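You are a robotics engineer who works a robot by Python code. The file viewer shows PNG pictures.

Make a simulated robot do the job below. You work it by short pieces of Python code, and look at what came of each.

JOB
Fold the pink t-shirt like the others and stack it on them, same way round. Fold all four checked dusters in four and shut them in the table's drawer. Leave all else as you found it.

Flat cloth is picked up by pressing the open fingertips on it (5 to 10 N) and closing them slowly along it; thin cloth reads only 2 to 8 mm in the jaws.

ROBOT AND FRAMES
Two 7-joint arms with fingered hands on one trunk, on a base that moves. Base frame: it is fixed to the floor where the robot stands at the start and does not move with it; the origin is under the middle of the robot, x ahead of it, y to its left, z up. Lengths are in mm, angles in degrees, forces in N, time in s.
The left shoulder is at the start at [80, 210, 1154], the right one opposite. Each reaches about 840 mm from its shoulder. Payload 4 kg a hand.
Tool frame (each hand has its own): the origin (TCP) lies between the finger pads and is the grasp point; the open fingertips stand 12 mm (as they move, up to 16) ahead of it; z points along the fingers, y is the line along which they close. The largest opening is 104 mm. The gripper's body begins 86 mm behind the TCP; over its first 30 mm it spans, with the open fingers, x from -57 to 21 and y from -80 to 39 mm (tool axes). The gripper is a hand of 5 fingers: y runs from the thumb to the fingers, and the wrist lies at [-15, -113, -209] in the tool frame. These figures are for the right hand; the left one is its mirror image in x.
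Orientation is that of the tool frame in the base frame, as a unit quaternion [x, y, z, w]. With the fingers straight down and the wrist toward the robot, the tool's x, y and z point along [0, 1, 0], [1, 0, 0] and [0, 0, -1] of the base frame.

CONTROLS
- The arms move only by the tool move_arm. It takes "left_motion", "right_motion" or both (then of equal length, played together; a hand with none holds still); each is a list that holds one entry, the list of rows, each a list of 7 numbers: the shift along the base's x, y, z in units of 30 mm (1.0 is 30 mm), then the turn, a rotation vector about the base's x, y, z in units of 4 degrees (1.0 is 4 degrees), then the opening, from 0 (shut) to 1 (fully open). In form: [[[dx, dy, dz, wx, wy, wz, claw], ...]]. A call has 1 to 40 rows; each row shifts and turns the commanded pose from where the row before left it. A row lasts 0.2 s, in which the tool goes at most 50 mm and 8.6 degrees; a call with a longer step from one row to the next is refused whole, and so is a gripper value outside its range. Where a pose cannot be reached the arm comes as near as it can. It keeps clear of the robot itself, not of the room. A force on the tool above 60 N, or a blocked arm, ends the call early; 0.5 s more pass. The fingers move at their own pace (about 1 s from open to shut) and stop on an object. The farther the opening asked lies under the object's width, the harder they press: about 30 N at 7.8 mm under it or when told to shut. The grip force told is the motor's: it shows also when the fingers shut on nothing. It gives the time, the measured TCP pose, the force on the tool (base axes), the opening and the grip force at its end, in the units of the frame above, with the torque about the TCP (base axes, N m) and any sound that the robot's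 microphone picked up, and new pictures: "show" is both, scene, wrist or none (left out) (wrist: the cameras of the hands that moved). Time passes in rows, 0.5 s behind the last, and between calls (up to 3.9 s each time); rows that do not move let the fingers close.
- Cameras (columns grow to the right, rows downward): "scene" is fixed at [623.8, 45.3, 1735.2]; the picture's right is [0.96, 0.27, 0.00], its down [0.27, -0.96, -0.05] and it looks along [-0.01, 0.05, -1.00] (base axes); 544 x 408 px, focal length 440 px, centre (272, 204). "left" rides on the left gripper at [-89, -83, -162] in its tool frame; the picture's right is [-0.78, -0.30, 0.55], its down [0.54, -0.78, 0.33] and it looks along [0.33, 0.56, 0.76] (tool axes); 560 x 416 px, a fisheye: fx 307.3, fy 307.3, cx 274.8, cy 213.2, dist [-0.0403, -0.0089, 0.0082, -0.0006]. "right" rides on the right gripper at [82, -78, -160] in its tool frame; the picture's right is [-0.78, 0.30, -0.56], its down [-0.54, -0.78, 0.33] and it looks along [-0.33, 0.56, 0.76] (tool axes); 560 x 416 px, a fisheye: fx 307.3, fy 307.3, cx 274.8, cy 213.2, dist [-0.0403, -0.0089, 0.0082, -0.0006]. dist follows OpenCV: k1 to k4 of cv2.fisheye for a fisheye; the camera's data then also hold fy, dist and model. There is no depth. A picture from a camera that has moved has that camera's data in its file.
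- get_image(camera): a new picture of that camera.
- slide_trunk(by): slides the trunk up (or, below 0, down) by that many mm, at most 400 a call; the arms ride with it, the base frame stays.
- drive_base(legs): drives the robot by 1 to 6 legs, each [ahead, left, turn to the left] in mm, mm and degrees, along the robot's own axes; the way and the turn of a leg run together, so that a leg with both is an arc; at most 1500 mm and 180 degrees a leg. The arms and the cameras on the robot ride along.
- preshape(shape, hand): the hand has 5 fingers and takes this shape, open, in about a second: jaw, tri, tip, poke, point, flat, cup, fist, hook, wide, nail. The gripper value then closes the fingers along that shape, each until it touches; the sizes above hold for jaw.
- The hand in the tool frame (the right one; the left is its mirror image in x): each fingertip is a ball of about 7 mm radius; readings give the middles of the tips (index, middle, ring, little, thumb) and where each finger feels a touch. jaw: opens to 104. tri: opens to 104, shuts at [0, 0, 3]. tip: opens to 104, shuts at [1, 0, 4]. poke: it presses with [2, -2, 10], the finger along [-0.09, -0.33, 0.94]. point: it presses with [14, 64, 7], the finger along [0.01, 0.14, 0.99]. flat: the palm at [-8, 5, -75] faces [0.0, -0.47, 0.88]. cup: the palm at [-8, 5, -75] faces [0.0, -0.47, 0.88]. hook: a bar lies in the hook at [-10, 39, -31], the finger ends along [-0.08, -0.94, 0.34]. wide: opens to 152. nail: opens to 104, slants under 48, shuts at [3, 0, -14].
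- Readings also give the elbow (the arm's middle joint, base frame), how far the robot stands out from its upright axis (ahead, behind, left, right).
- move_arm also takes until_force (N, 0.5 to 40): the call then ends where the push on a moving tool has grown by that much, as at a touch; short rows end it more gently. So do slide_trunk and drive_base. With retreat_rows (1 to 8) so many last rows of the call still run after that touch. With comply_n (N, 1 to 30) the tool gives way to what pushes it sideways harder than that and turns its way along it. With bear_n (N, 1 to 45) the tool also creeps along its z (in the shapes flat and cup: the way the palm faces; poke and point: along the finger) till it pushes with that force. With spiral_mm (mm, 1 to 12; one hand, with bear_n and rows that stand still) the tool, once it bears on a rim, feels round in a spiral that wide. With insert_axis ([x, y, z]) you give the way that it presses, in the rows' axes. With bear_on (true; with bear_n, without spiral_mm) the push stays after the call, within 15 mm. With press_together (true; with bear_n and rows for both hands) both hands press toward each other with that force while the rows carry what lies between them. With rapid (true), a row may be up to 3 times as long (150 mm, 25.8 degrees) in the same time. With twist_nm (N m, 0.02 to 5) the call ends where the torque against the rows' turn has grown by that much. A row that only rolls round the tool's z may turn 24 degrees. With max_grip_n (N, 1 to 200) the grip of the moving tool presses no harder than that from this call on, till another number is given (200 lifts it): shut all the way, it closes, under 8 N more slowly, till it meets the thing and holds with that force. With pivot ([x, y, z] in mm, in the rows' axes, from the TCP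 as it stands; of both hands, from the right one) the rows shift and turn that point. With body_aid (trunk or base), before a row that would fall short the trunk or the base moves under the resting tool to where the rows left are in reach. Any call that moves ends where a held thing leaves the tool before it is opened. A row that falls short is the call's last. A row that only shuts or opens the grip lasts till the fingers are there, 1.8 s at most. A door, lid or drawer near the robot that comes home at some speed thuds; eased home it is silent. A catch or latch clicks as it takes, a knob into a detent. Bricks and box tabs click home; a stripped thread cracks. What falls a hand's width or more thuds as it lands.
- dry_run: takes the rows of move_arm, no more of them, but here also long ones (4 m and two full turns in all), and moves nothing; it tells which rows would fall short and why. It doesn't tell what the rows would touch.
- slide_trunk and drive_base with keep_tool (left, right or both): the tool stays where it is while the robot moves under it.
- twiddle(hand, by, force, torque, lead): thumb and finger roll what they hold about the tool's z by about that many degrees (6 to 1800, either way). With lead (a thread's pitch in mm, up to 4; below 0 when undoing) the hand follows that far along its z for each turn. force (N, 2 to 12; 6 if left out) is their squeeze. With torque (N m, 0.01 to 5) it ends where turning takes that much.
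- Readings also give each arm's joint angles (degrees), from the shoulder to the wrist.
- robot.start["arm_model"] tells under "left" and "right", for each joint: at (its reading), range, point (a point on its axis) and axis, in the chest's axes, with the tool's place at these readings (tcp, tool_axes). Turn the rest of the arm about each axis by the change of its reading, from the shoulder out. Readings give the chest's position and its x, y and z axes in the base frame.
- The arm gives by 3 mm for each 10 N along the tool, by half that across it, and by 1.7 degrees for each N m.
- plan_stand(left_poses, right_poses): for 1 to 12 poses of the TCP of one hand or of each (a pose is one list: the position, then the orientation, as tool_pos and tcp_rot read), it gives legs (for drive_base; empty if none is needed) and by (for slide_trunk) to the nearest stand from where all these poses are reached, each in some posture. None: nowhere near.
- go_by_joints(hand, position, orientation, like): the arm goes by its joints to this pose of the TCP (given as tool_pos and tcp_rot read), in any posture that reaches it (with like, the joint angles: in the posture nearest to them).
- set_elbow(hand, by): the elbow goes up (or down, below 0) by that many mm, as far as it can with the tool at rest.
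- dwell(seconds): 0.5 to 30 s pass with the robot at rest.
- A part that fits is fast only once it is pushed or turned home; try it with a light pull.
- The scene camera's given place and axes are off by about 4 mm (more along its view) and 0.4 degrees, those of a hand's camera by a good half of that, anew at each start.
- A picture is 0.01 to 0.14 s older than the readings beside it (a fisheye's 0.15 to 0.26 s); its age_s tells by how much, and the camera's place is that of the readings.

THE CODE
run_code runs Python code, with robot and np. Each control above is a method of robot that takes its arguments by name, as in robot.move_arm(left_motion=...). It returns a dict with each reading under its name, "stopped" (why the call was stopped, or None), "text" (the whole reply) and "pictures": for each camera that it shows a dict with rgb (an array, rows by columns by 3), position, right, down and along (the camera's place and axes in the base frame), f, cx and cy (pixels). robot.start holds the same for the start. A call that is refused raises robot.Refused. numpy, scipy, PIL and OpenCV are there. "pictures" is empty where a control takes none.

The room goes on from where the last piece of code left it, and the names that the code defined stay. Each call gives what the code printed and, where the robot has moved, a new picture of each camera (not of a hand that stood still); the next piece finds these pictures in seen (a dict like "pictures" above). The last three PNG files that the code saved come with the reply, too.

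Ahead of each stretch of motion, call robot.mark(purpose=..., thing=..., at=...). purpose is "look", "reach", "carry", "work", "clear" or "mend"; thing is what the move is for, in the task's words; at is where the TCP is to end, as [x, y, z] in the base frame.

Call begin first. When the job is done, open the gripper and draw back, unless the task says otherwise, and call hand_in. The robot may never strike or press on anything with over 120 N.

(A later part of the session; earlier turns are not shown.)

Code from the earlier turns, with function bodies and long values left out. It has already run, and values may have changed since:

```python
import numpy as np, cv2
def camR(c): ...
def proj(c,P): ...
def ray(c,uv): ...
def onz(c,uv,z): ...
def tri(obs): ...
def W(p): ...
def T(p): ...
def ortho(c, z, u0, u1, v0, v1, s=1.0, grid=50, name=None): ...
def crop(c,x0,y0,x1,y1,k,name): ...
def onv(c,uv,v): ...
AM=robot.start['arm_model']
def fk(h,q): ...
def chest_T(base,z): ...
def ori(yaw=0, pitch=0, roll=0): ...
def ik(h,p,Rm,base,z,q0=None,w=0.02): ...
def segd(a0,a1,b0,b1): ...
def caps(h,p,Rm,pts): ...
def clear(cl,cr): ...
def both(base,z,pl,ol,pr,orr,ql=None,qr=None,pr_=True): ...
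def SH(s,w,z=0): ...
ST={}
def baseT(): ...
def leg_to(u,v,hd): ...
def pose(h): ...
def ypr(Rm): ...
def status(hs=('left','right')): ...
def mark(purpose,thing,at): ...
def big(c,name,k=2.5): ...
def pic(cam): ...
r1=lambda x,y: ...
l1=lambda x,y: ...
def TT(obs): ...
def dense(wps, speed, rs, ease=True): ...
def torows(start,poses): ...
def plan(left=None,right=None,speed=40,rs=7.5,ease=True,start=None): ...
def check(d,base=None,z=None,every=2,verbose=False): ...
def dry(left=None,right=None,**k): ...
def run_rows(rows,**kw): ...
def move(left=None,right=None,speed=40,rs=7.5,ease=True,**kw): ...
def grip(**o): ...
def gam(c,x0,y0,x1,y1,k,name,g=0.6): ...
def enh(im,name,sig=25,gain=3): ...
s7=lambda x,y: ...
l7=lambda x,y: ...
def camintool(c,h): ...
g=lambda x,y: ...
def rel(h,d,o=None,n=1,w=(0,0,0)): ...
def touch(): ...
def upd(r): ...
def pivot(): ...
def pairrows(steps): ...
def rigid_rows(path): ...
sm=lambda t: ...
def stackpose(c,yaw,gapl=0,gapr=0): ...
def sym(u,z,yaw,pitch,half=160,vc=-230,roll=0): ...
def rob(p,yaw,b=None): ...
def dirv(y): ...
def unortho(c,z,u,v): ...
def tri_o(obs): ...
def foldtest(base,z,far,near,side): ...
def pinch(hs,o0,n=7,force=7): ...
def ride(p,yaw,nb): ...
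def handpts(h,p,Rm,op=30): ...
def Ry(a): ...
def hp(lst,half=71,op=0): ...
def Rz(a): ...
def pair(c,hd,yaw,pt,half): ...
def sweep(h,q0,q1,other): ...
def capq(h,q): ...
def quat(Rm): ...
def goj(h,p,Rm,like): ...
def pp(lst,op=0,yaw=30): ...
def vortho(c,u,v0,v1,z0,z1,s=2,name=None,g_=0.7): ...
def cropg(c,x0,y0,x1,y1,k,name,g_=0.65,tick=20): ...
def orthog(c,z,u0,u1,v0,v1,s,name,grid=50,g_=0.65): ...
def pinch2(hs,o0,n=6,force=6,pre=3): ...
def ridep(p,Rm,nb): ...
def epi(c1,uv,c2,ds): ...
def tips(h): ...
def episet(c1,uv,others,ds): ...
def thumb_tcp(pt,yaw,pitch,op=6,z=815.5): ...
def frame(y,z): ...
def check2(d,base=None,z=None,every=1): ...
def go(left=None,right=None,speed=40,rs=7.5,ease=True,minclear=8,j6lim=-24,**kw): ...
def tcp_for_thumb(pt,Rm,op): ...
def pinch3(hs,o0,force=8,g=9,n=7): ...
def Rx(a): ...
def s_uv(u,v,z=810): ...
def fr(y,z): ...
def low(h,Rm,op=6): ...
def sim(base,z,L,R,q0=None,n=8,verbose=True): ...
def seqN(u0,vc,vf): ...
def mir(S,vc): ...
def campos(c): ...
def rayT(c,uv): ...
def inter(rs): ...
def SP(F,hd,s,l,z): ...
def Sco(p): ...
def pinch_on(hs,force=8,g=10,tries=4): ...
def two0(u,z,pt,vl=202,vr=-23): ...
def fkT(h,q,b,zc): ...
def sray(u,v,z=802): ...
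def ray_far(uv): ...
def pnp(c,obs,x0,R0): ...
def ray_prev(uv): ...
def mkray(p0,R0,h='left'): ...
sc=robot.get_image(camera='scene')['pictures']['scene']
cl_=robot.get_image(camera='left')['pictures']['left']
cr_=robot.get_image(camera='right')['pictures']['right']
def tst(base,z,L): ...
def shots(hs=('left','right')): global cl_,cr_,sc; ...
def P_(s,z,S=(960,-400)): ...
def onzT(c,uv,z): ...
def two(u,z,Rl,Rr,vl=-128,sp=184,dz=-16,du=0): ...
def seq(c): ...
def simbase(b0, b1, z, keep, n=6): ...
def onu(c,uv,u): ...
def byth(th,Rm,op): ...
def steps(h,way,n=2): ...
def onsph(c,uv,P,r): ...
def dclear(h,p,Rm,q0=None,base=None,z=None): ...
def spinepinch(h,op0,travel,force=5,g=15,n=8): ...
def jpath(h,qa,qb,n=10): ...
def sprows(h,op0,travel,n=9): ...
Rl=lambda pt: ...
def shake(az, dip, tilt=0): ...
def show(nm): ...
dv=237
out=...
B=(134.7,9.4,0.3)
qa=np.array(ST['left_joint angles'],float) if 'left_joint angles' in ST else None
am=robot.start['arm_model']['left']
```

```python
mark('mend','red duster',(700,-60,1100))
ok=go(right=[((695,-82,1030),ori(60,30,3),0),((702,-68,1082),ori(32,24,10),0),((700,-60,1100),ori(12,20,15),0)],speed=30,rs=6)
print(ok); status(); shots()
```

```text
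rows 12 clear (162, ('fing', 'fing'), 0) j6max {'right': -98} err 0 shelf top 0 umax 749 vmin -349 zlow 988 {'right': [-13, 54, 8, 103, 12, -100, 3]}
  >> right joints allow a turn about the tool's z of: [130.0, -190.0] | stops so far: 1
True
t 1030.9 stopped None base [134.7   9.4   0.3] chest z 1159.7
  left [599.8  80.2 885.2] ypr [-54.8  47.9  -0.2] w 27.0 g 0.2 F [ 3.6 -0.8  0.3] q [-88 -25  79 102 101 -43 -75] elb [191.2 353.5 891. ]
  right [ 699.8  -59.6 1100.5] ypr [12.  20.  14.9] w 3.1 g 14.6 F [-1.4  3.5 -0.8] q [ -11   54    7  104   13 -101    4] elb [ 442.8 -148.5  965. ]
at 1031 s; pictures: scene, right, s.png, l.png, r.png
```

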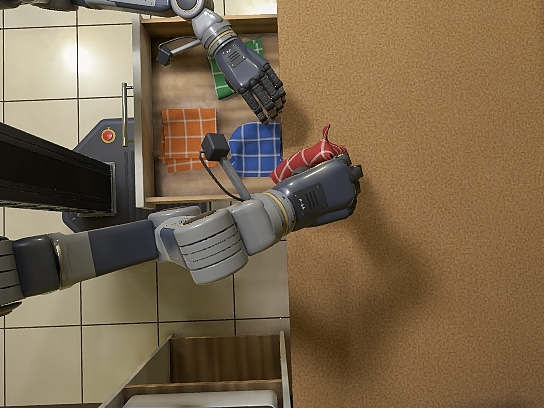

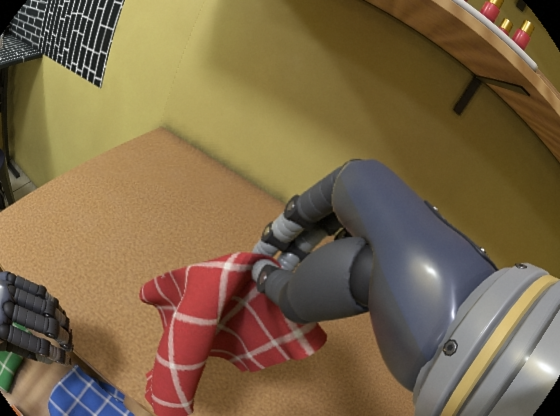

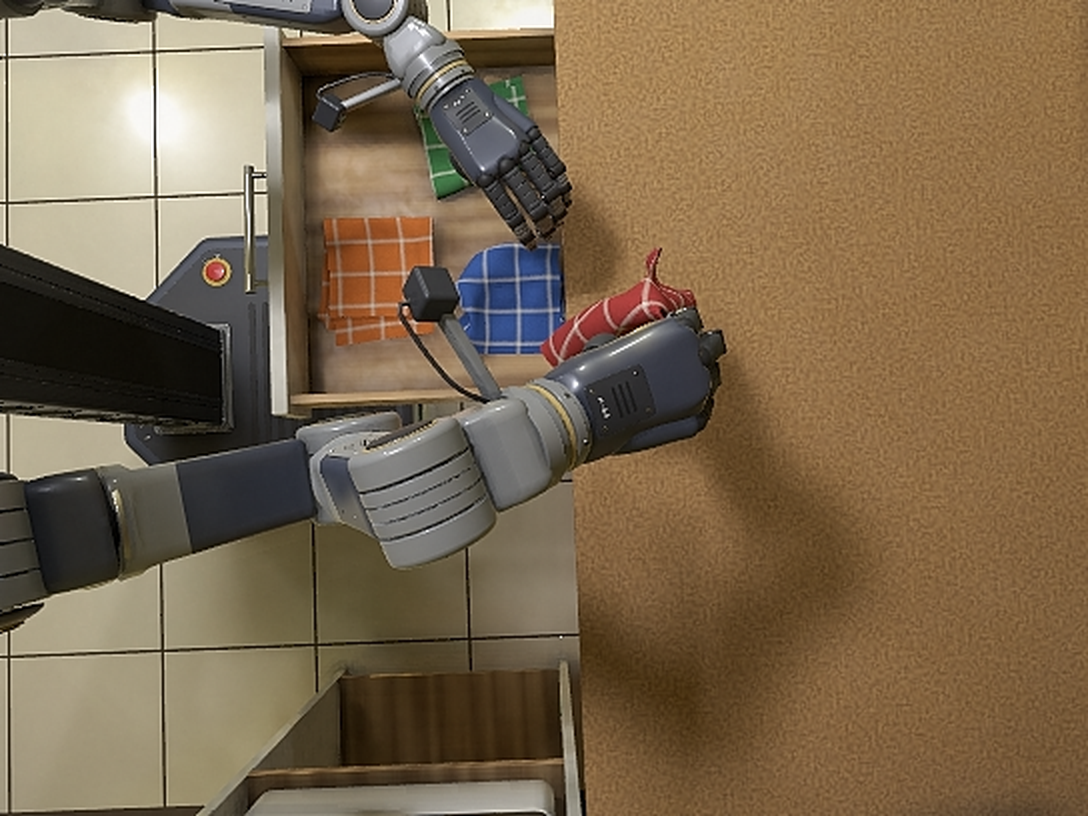

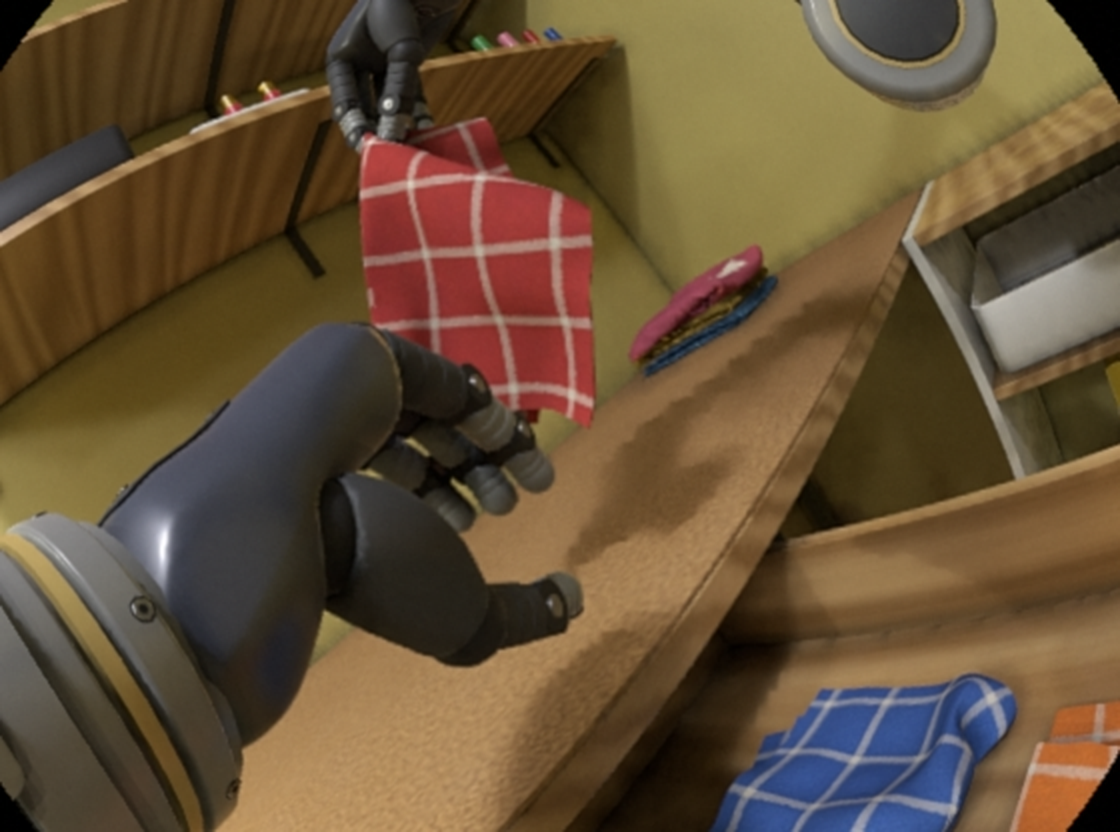

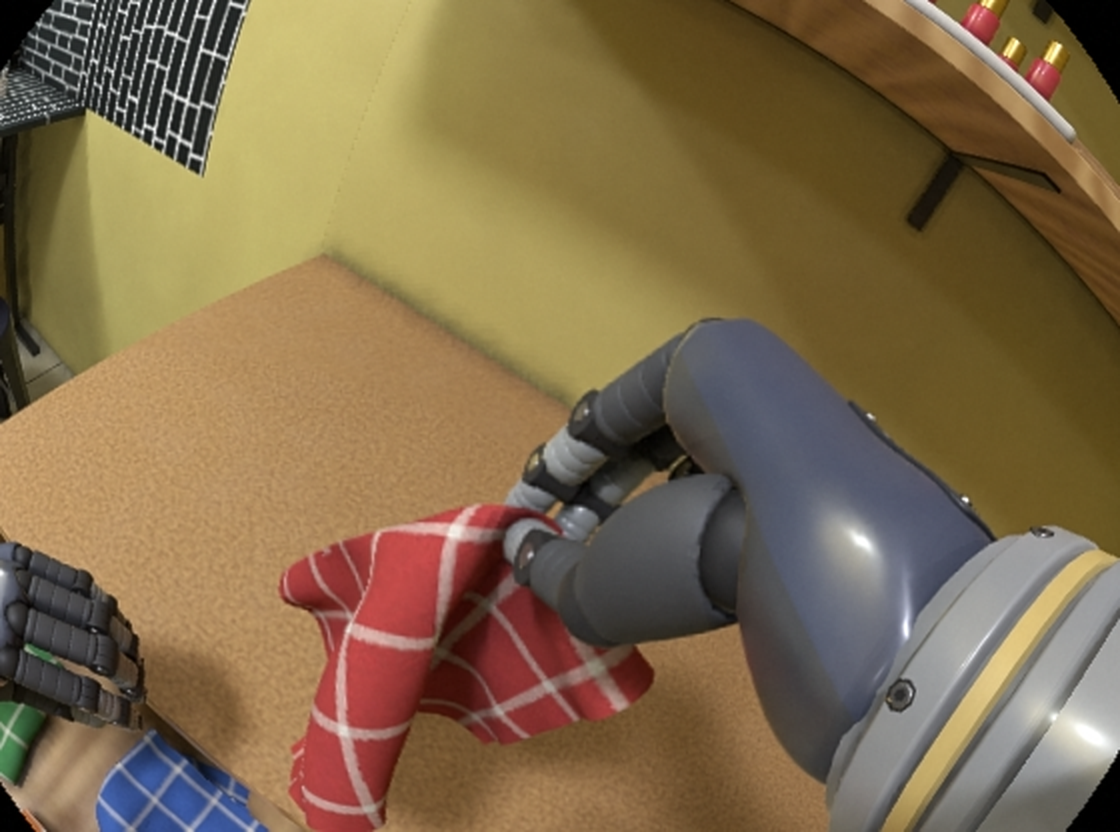

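```python
cropg(cl_,165,45,315,225,6,'a.png')
cropg(cr_,125,235,335,416,5,'b.png')
cropg(sc,262,112,362,192,10,'c.png',tick=10)
```

```text
at 1031 s; pictures: a.png, b.png, c.png
```

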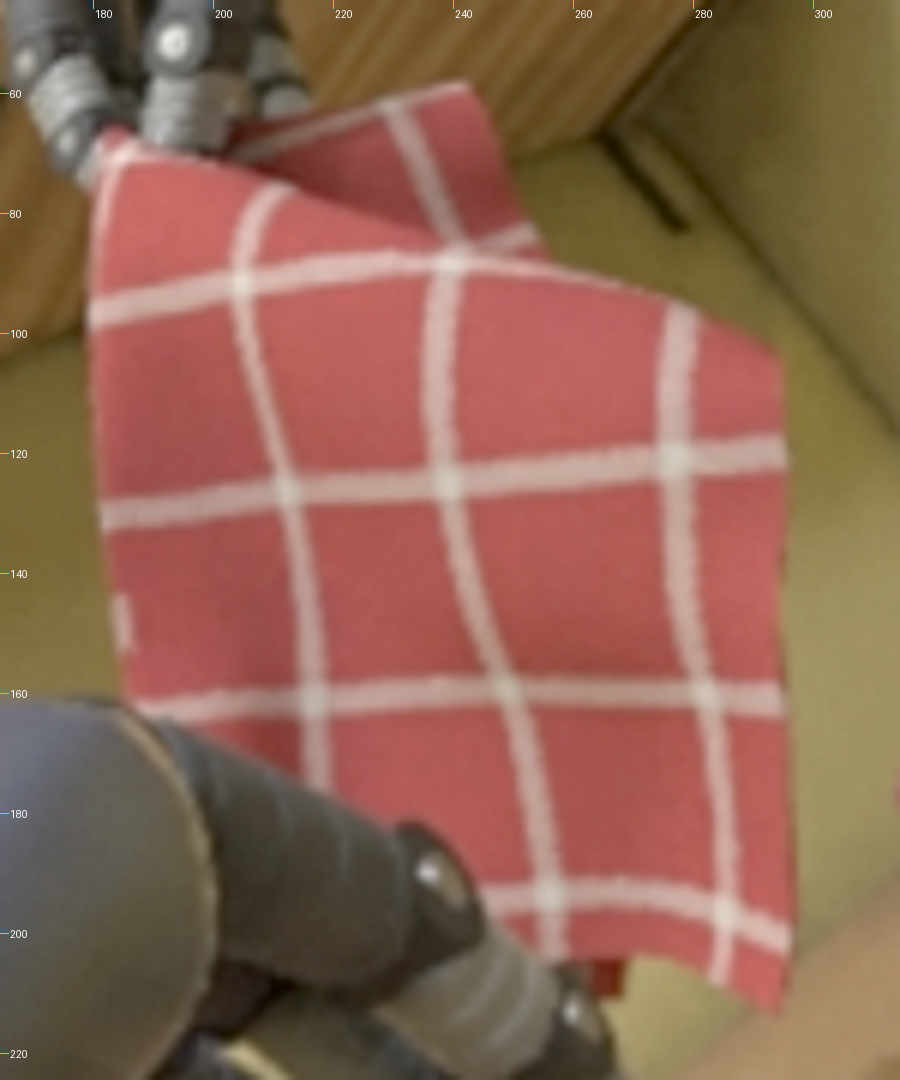

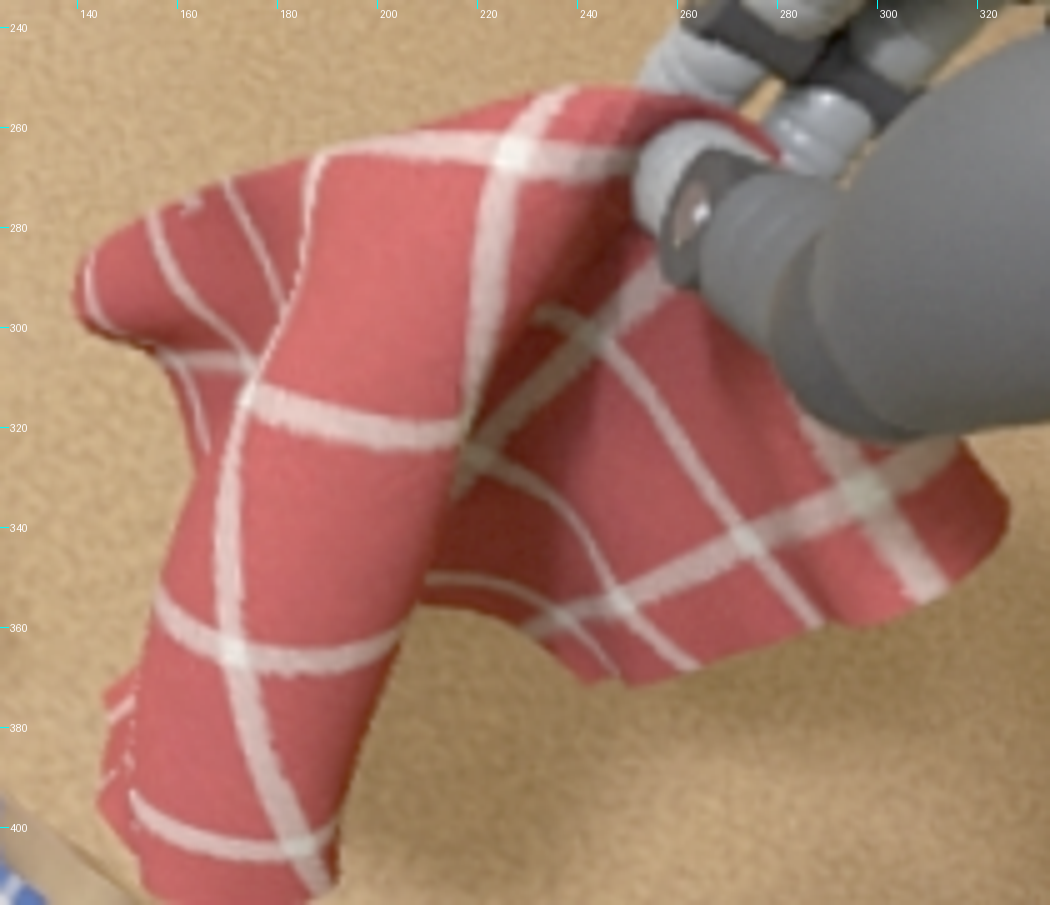

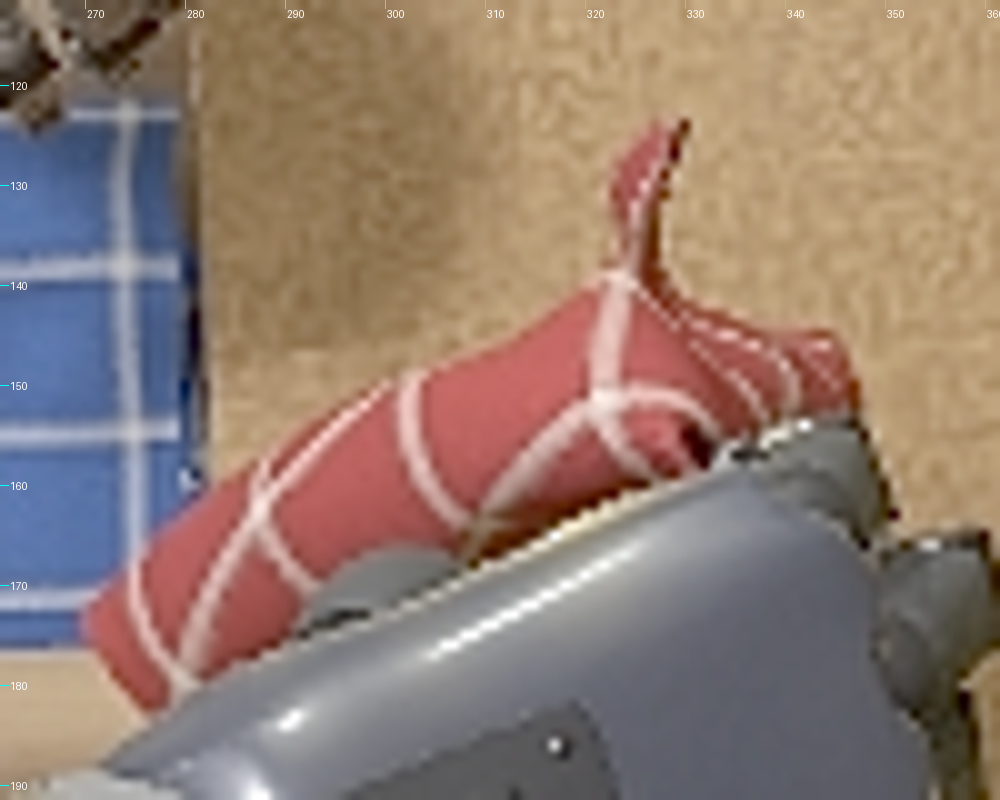

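```python
def t3(**o):
    rs=[rayT({'s':sc,'l':cl_,'r':cr_}[k],v) for k,v in o.items()]
    return inter(rs)
print('t3',t3(r=(225.5,265.5),s=(322,152),l=(185,70)))
print('O',t3(r=(187,265),s=(323,139),l=(180,97)))
print('t5',t3(r=(168,271),l=(182,130)))
print('t6',t3(r=(153,277),l=(186,163)))
print('end',t3(r=(137.5,294),s=(328.5,124)))
print('s5t4',t3(r=(172,314),l=(205,91),s=(302,149)))
print('s6t4',t3(r=(169,365),l=(240,88),s=(287.5,162)))
print('s5t5',t3(r=(181,297),l=(212,126)))
print('s5t6',t3(r=(172,306),l=(217,161)))
print('corner near inner',t3(r=(143,374),l=(294,213)),t3(r=(143,395),l=(294,213)))
print(campos(cl_),campos(cr_))
```

```text
t3 (array([ 687.2,  -35.9, 1093.8]), [2.6, 3.9, 1.4])
O (array([ 692.8,  -10.9, 1064. ]), [2.8, 3.6, 1.0])
t5 (array([ 702.6,    7.8, 1029.5]), [0.8, 0.8])
t6 (array([709.1,  23.7, 996.1]), [0.8, 0.8])
end (array([719.8,  42.7, 926.7]), [2.1, 2.1])
s5t4 (array([ 662.6,  -21.4, 1044.5]), [2.7, 2.0, 4.6])
s6t4 (array([ 638.1,  -38.8, 1021. ]), [1.9, 1.1, 2.9])
s5t5 (array([ 694.3,  -16.2, 1016.1]), [5.5, 5.5])
s5t6 (array([704.7,  -5.4, 979.5]), [1.6, 1.6])
corner near inner (array([655.5, -11.3, 888.1]), [0.3, 0.3]) (array([641.9, -15.8, 887. ]), [12.5, 12.5])
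[424.4 173.8 928.7] [ 562.4  -49.4 1238.4]
at 1031 s; pictures: none, as the robot has not moved
```

```python
Rs=shake(-84,8); E=np.array([713,23,957.]); pre=E-100*Rs[:,2]
qa=np.array(ST['left_joint angles'],float)
qb,e1,e2=ik('left',pre,Rs,B,1160,np.array([-40,30,65,98,53,-76,14.]))[:3]
print(pre,np.round(qb),e1,e2)
jpath('left',qa,np.array(qb),8)
L=[(pre,Rs),(E,Rs),(np.array([720,85,985.]),ori(3,10,-50)),(np.array([725,125,975.]),ori(0,20,-18))]
Pr=np.array([700,-60,1100.])
Rr=[(Pr,ori(12,20,15)),(Pr,ori(12,20,15)),(np.array([715,-62,1040.]),ori(5,20,18)),(np.array([725,-62,975.]),ori(0,20,20))]
sim(B,1160,L,Rr,q0={'left':np.array(qb),'right':np.array(ST['right_joint angles'],float)})
```

```text
[702.6 121.5 970.9] [-27.  34.  62.  86.  52. -86.   8.] 0.003020565261894291 0.0006018684653959337
0.0 [594.  76. 888.] [187. 351. 891.] {'drawer': (91, 'fore'), 'table': (40, 'fing')}
0.1 [590.  76. 872.] [176. 312. 876.] {'drawer': (74, 'fing'), 'table': (28, 'fing')}
0.2 [592.  72. 864.] [175. 271. 866.] {'drawer': (65, 'fing'), 'table': (21, 'fing')}
0.4 [599.  68. 865.] [184. 232. 861.] {'drawer': (61, 'fore'), 'table': (16, 'fing')}
0.5 [613.  65. 873.] [203. 197. 860.] {'drawer': (58, 'fore'), 'table': (14, 'fing')}
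0.6 [632.  68. 889.] [231. 167. 865.] {'drawer': (59, 'fore'), 'table': (24, 'fing')}
0.8 [655.  77. 911.] [266. 146. 874.] {'drawer': (54, 'up'), 'table': (44, 'hand')}
0.9 [679.  95. 939.] [304. 134. 888.] {'drawer': (58, 'up'), 'table': (64, 'hand')}
1.0 [703. 121. 971.] [345. 132. 906.] {'drawer': (76, 'up'), 'table': (89, 'hand')}
0 clr 177 ('fing', 'fing') err [0, 0] top 0 um 751 [[-27, 34, 62, 86, 52, -86, 8], [-12, 54, 7, 103, 13, -99, 4]]
1 clr 119 ('fing', 'fing') err [0, 0] top 0 um 762 [[-43, 32, 62, 85, 51, -70, 9], [-12, 54, 7, 103, 13, -99, 4]]
2 clr 107 ('fing', 'fing') err [0, 0] top 0 um 767 [[-29, 40, 47, 95, 25, -84, 2], [-13, 42, 8, 103, 9, -88, 8]]
3 clr 86 ('cam', 'cam') err [0, 0] top 0 um 767 [[-30, 36, 35, 103, 3, -78, -7], [-15, 32, 9, 102, 7, -75, 11]]
at 1031 s; pictures: none, as the robot has not moved
```

```python
mark('mend','red duster',pre)
goj('left',pre,Rs,[-35,32,68,88,55,-84,8])
status(); shots()
cropg(cl_,160,60,400,330,4,'a.png')
```

```text
>> stops so far: 1
t 1033.9 stopped None base [134.7   9.4   0.3] chest z 1160.0
  left [702.6 121.1 971. ] ypr [  5.7   0.1 -82. ] w 27.0 g 0.1 F [ 1.7 -1.9  2.7] q [-33  39  73  88  46 -91   4] elb [360.3 108.  923. ]
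  right [ 700.1  -60.1 1100.2] ypr [12.1 20.  14.9] w 3.1 g 14.6 F [-1.2  4.5 -0.7] q [ -11   53    7  104   13 -101    4] elb [ 442.5 -149.4  965. ]
at 1034 s; pictures: scene, left, l.png, r.png, a.png
```

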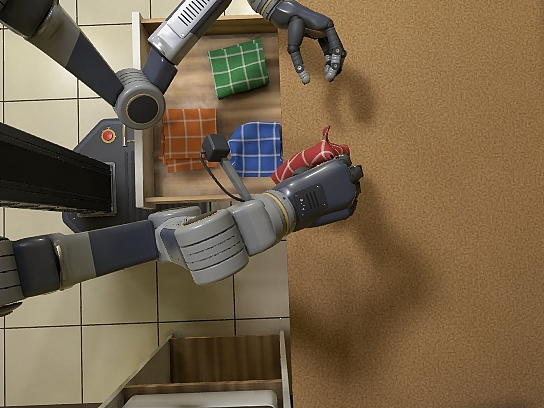

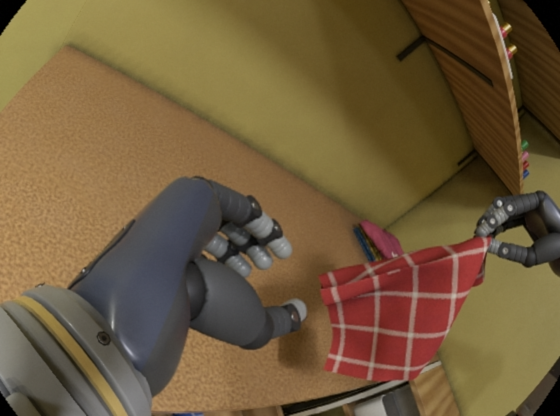

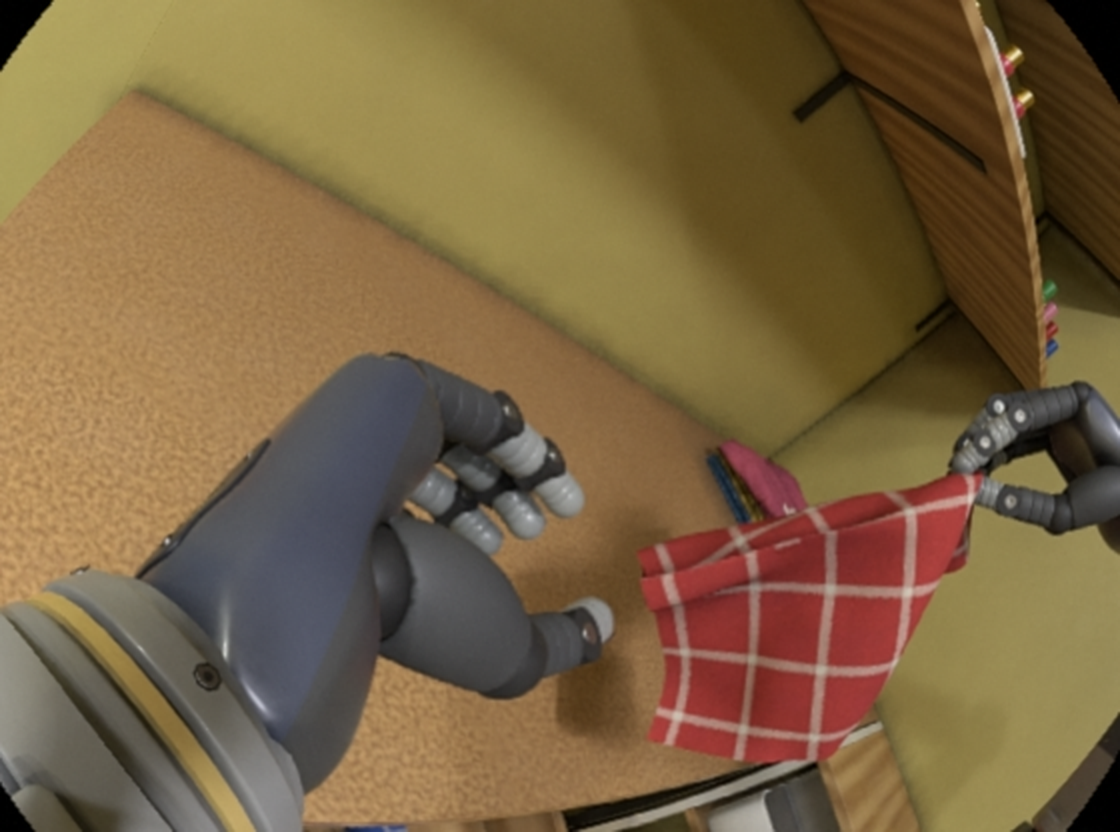

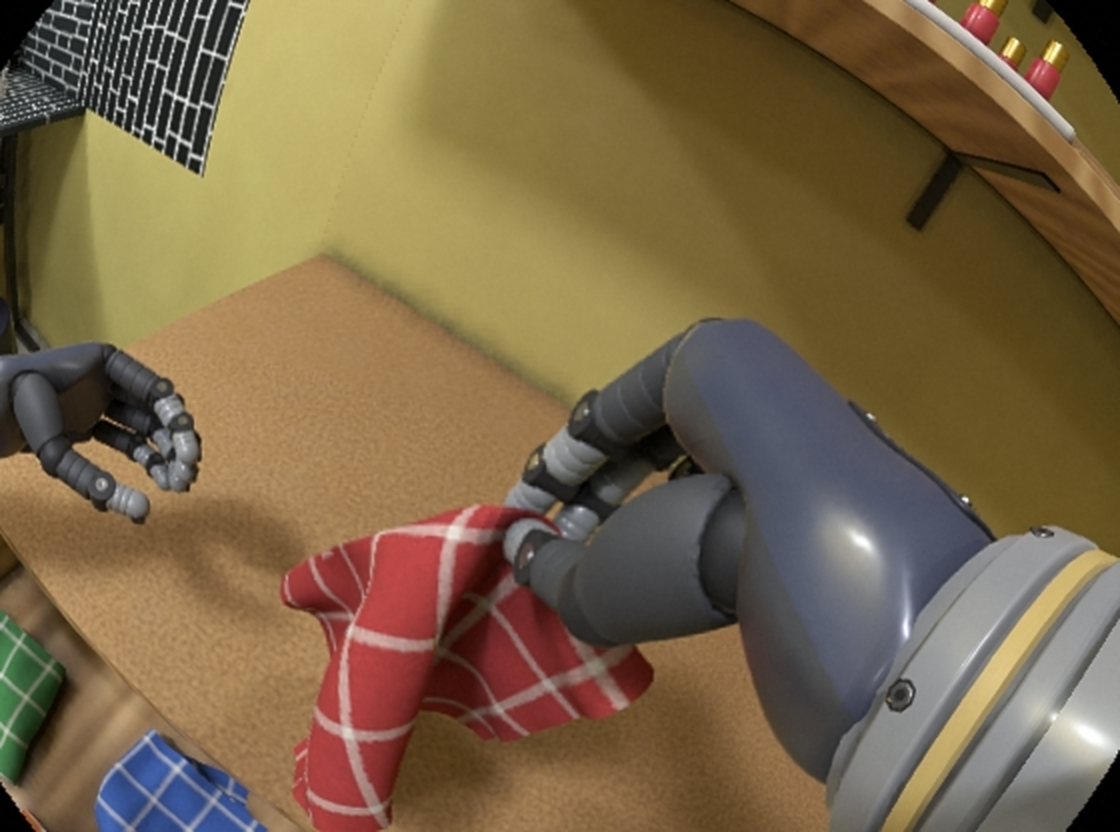

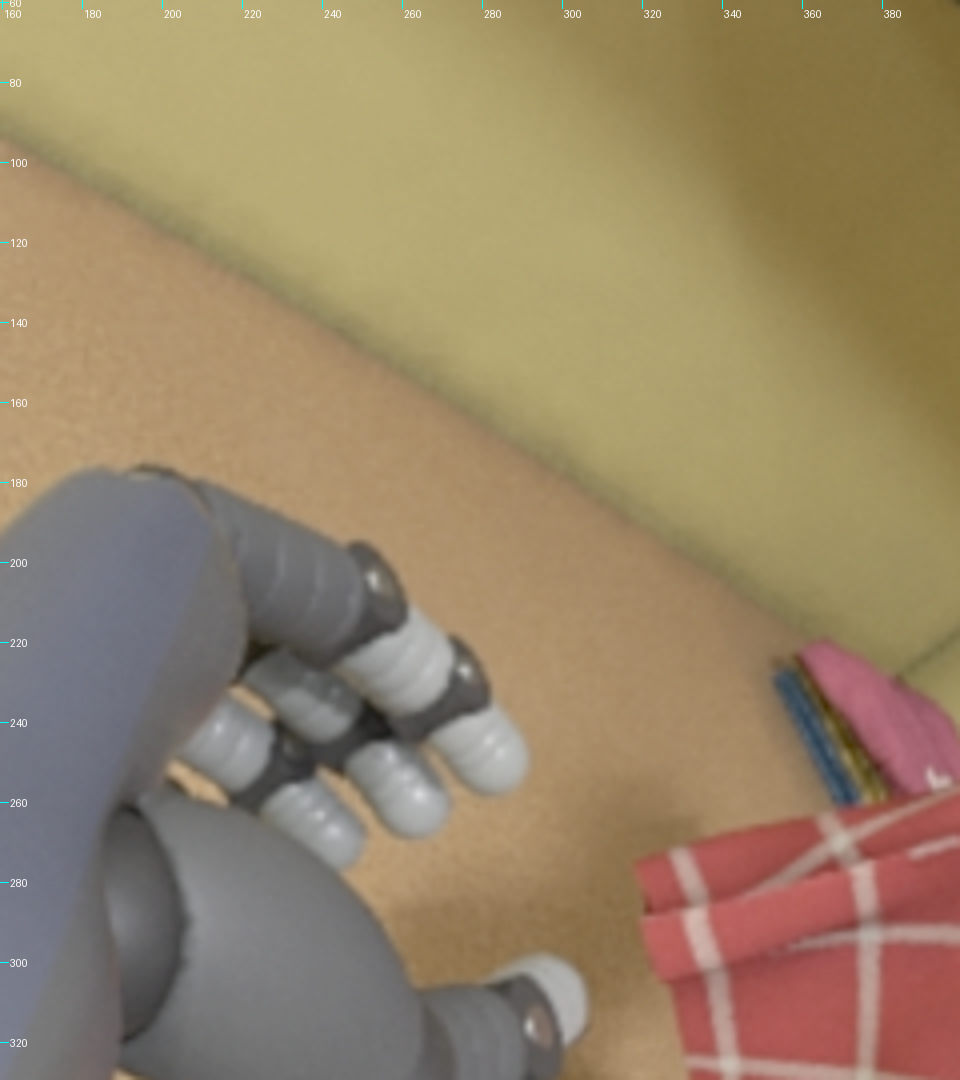

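```python
cropg(cl_,305,225,505,395,6,'a.png',tick=10)
cropg(cl_,310,255,420,345,10,'b.png',tick=10)
```

```text
at 1034 s; pictures: a.png, b.png
```

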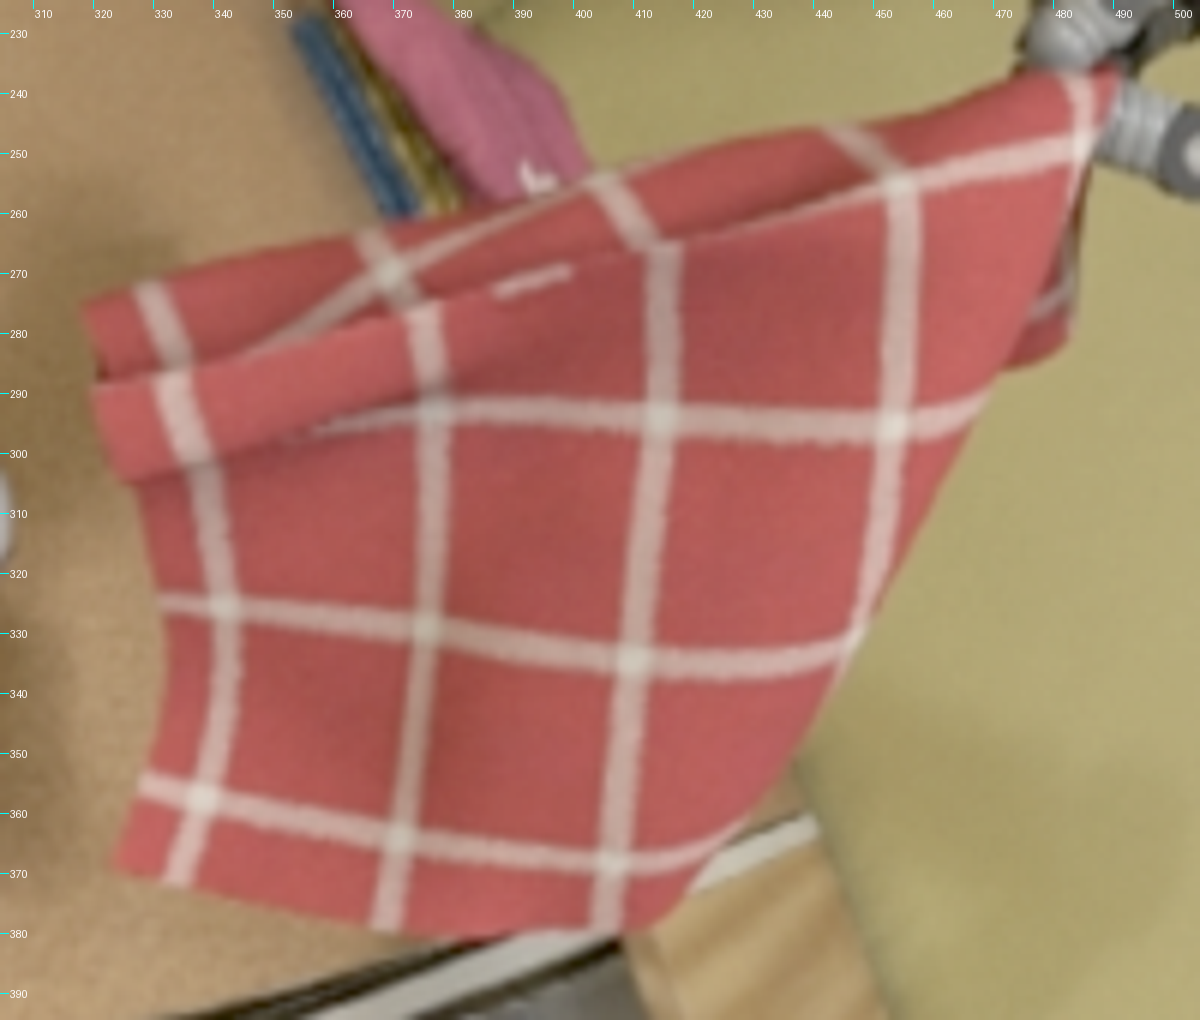

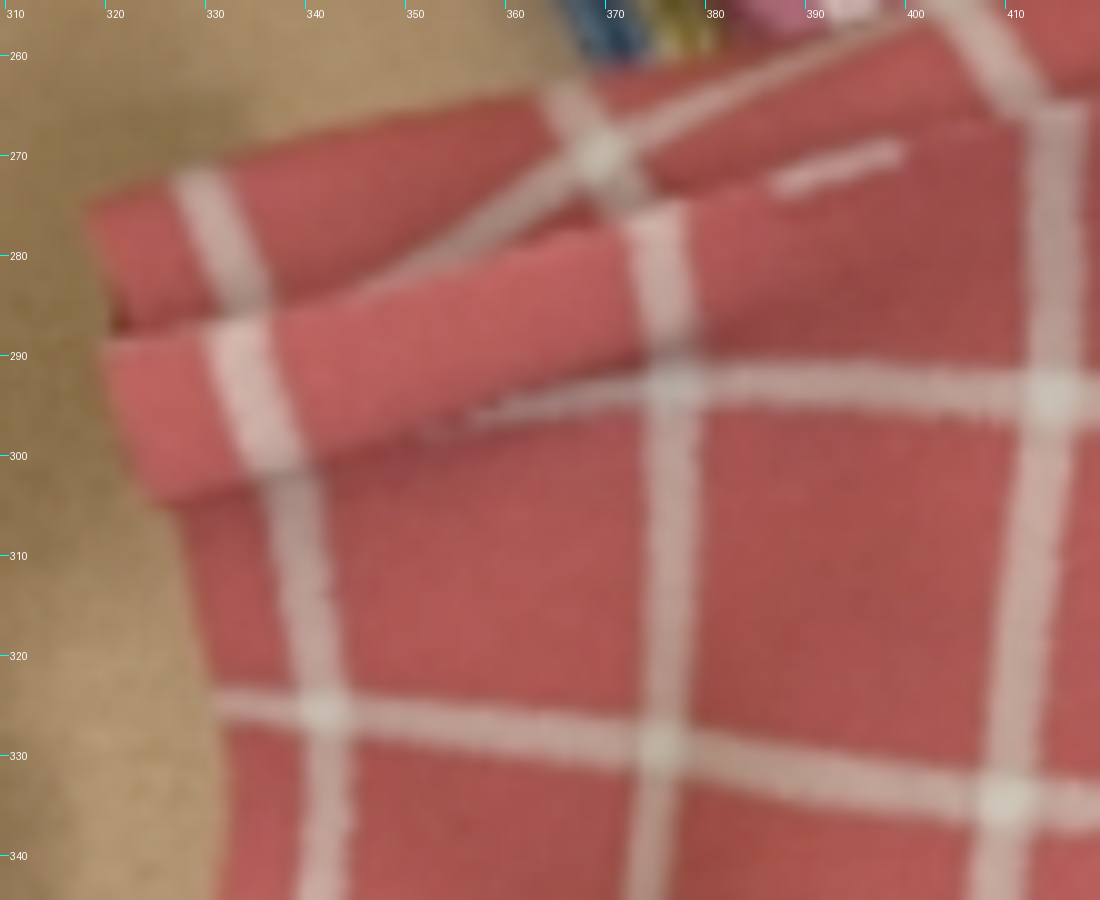

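```python
cropg(cr_,128,255,198,335,12,'a.png',tick=10)
cropg(sc,312,116,352,156,22,'b.png',tick=5)
print('O',t3(r=(187,265),s=(323,139),l=(455,255)))
print('t5',t3(r=(168,271),l=(415,265)))
print('t6',t3(r=(153,277),l=(375,275)))
print('t7',t3(r=(141,285),l=(332,287)))
print('end',t3(r=(138,288),l=(320,289)), t3(s=(329,124),l=(320,289)))
print('bulge end',t3(r=(139,299),l=(325,304)),t3(s=(323,130),l=(325,304)))
print('s5t6',t3(r=(172,306),l=(376,293)))
print('s6t7',t3(r=(163,324),l=(342,325)))
for k,uv in (('far lobe corner',(318,275)),('far lobe t6',(369,270))): print(k,rayT(cl_,uv))
```

```text
O (array([ 692.4,  -12. , 1068.2]), [2.6, 3.4, 2.8])
t5 (array([ 702.2,    7.3, 1033.3]), [1.2, 1.2])
t6 (array([709.2,  23.1, 999.7]), [1.4, 1.4])
t7 (array([714.9,  37.8, 962.7]), [1.9, 1.9])
end (array([716.7,  41.6, 951.9]), [3.1, 3.1]) (array([719.9,  36. , 950. ]), [2.2, 2.2])
bulge end (array([706.6,  33. , 947.8]), [1.1, 1.1]) (array([708.7,  26.4, 944.4]), [1.6, 1.6])
s5t6 (array([704.3,  -5.4, 984.2]), [0.8, 0.8])
s6t7 (array([696.8,  -3.3, 940.5]), [4.9, 4.9])
far lobe corner (array([ 610. ,  267.7, 1080.8]), array([ 0.4, -0.8, -0.4]))
far lobe t6 (array([ 610. ,  267.7, 1080.8]), array([ 0.4, -0.9, -0.3]))
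at 1034 s; pictures: a.png, b.png
```

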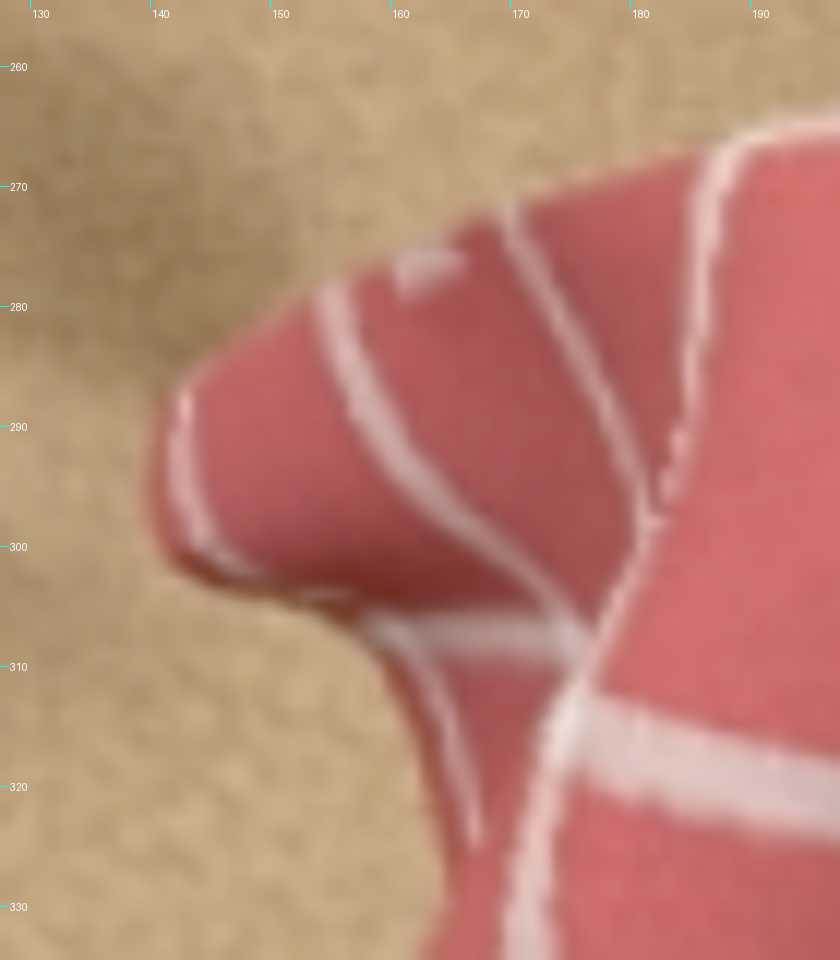

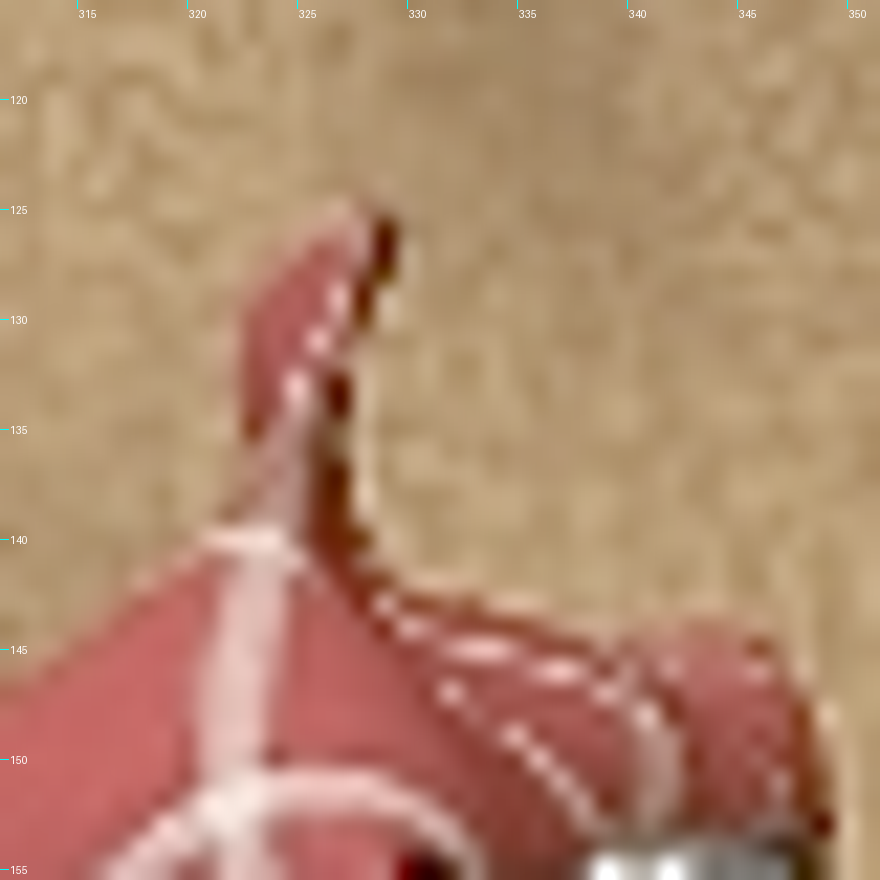

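```python
E=np.array([713,24,963.])
mark('mend','red duster',E)
ok=go(left=[((709,72,968),Rs,40),(E,Rs,40)],speed=25)
status(['left']); shots()
cropg(cl_,200,200,400,380,5,'a.png',tick=20)
cropg(cr_,80,220,260,380,6,'b.png',tick=20)
```

```text
rows 5 clear (115, ('fing', 'fing'), 4) j6max {'left': -76} err 0 shelf top 0 umax 762 vmin -3 zlow 911 {'left': [-47, 39, 74, 86, 44, -76, 4]}
  >> left joints allow a turn about the tool's z of: [120.0, -90.0] | stops so far: 1
t 1035.3 stopped None base [134.7   9.4   0.3] chest z 1159.2
  left [712.9  23.8 963. ] ypr [  6.3   0.1 -82. ] w 37.1 g 0.0 F [ 1.9 -0.5  0.9] q [-50  38  75  88  44 -75   5] elb [319.2  71.8 920. ]
at 1035 s; pictures: scene, left, r.png, a.png, b.png
```

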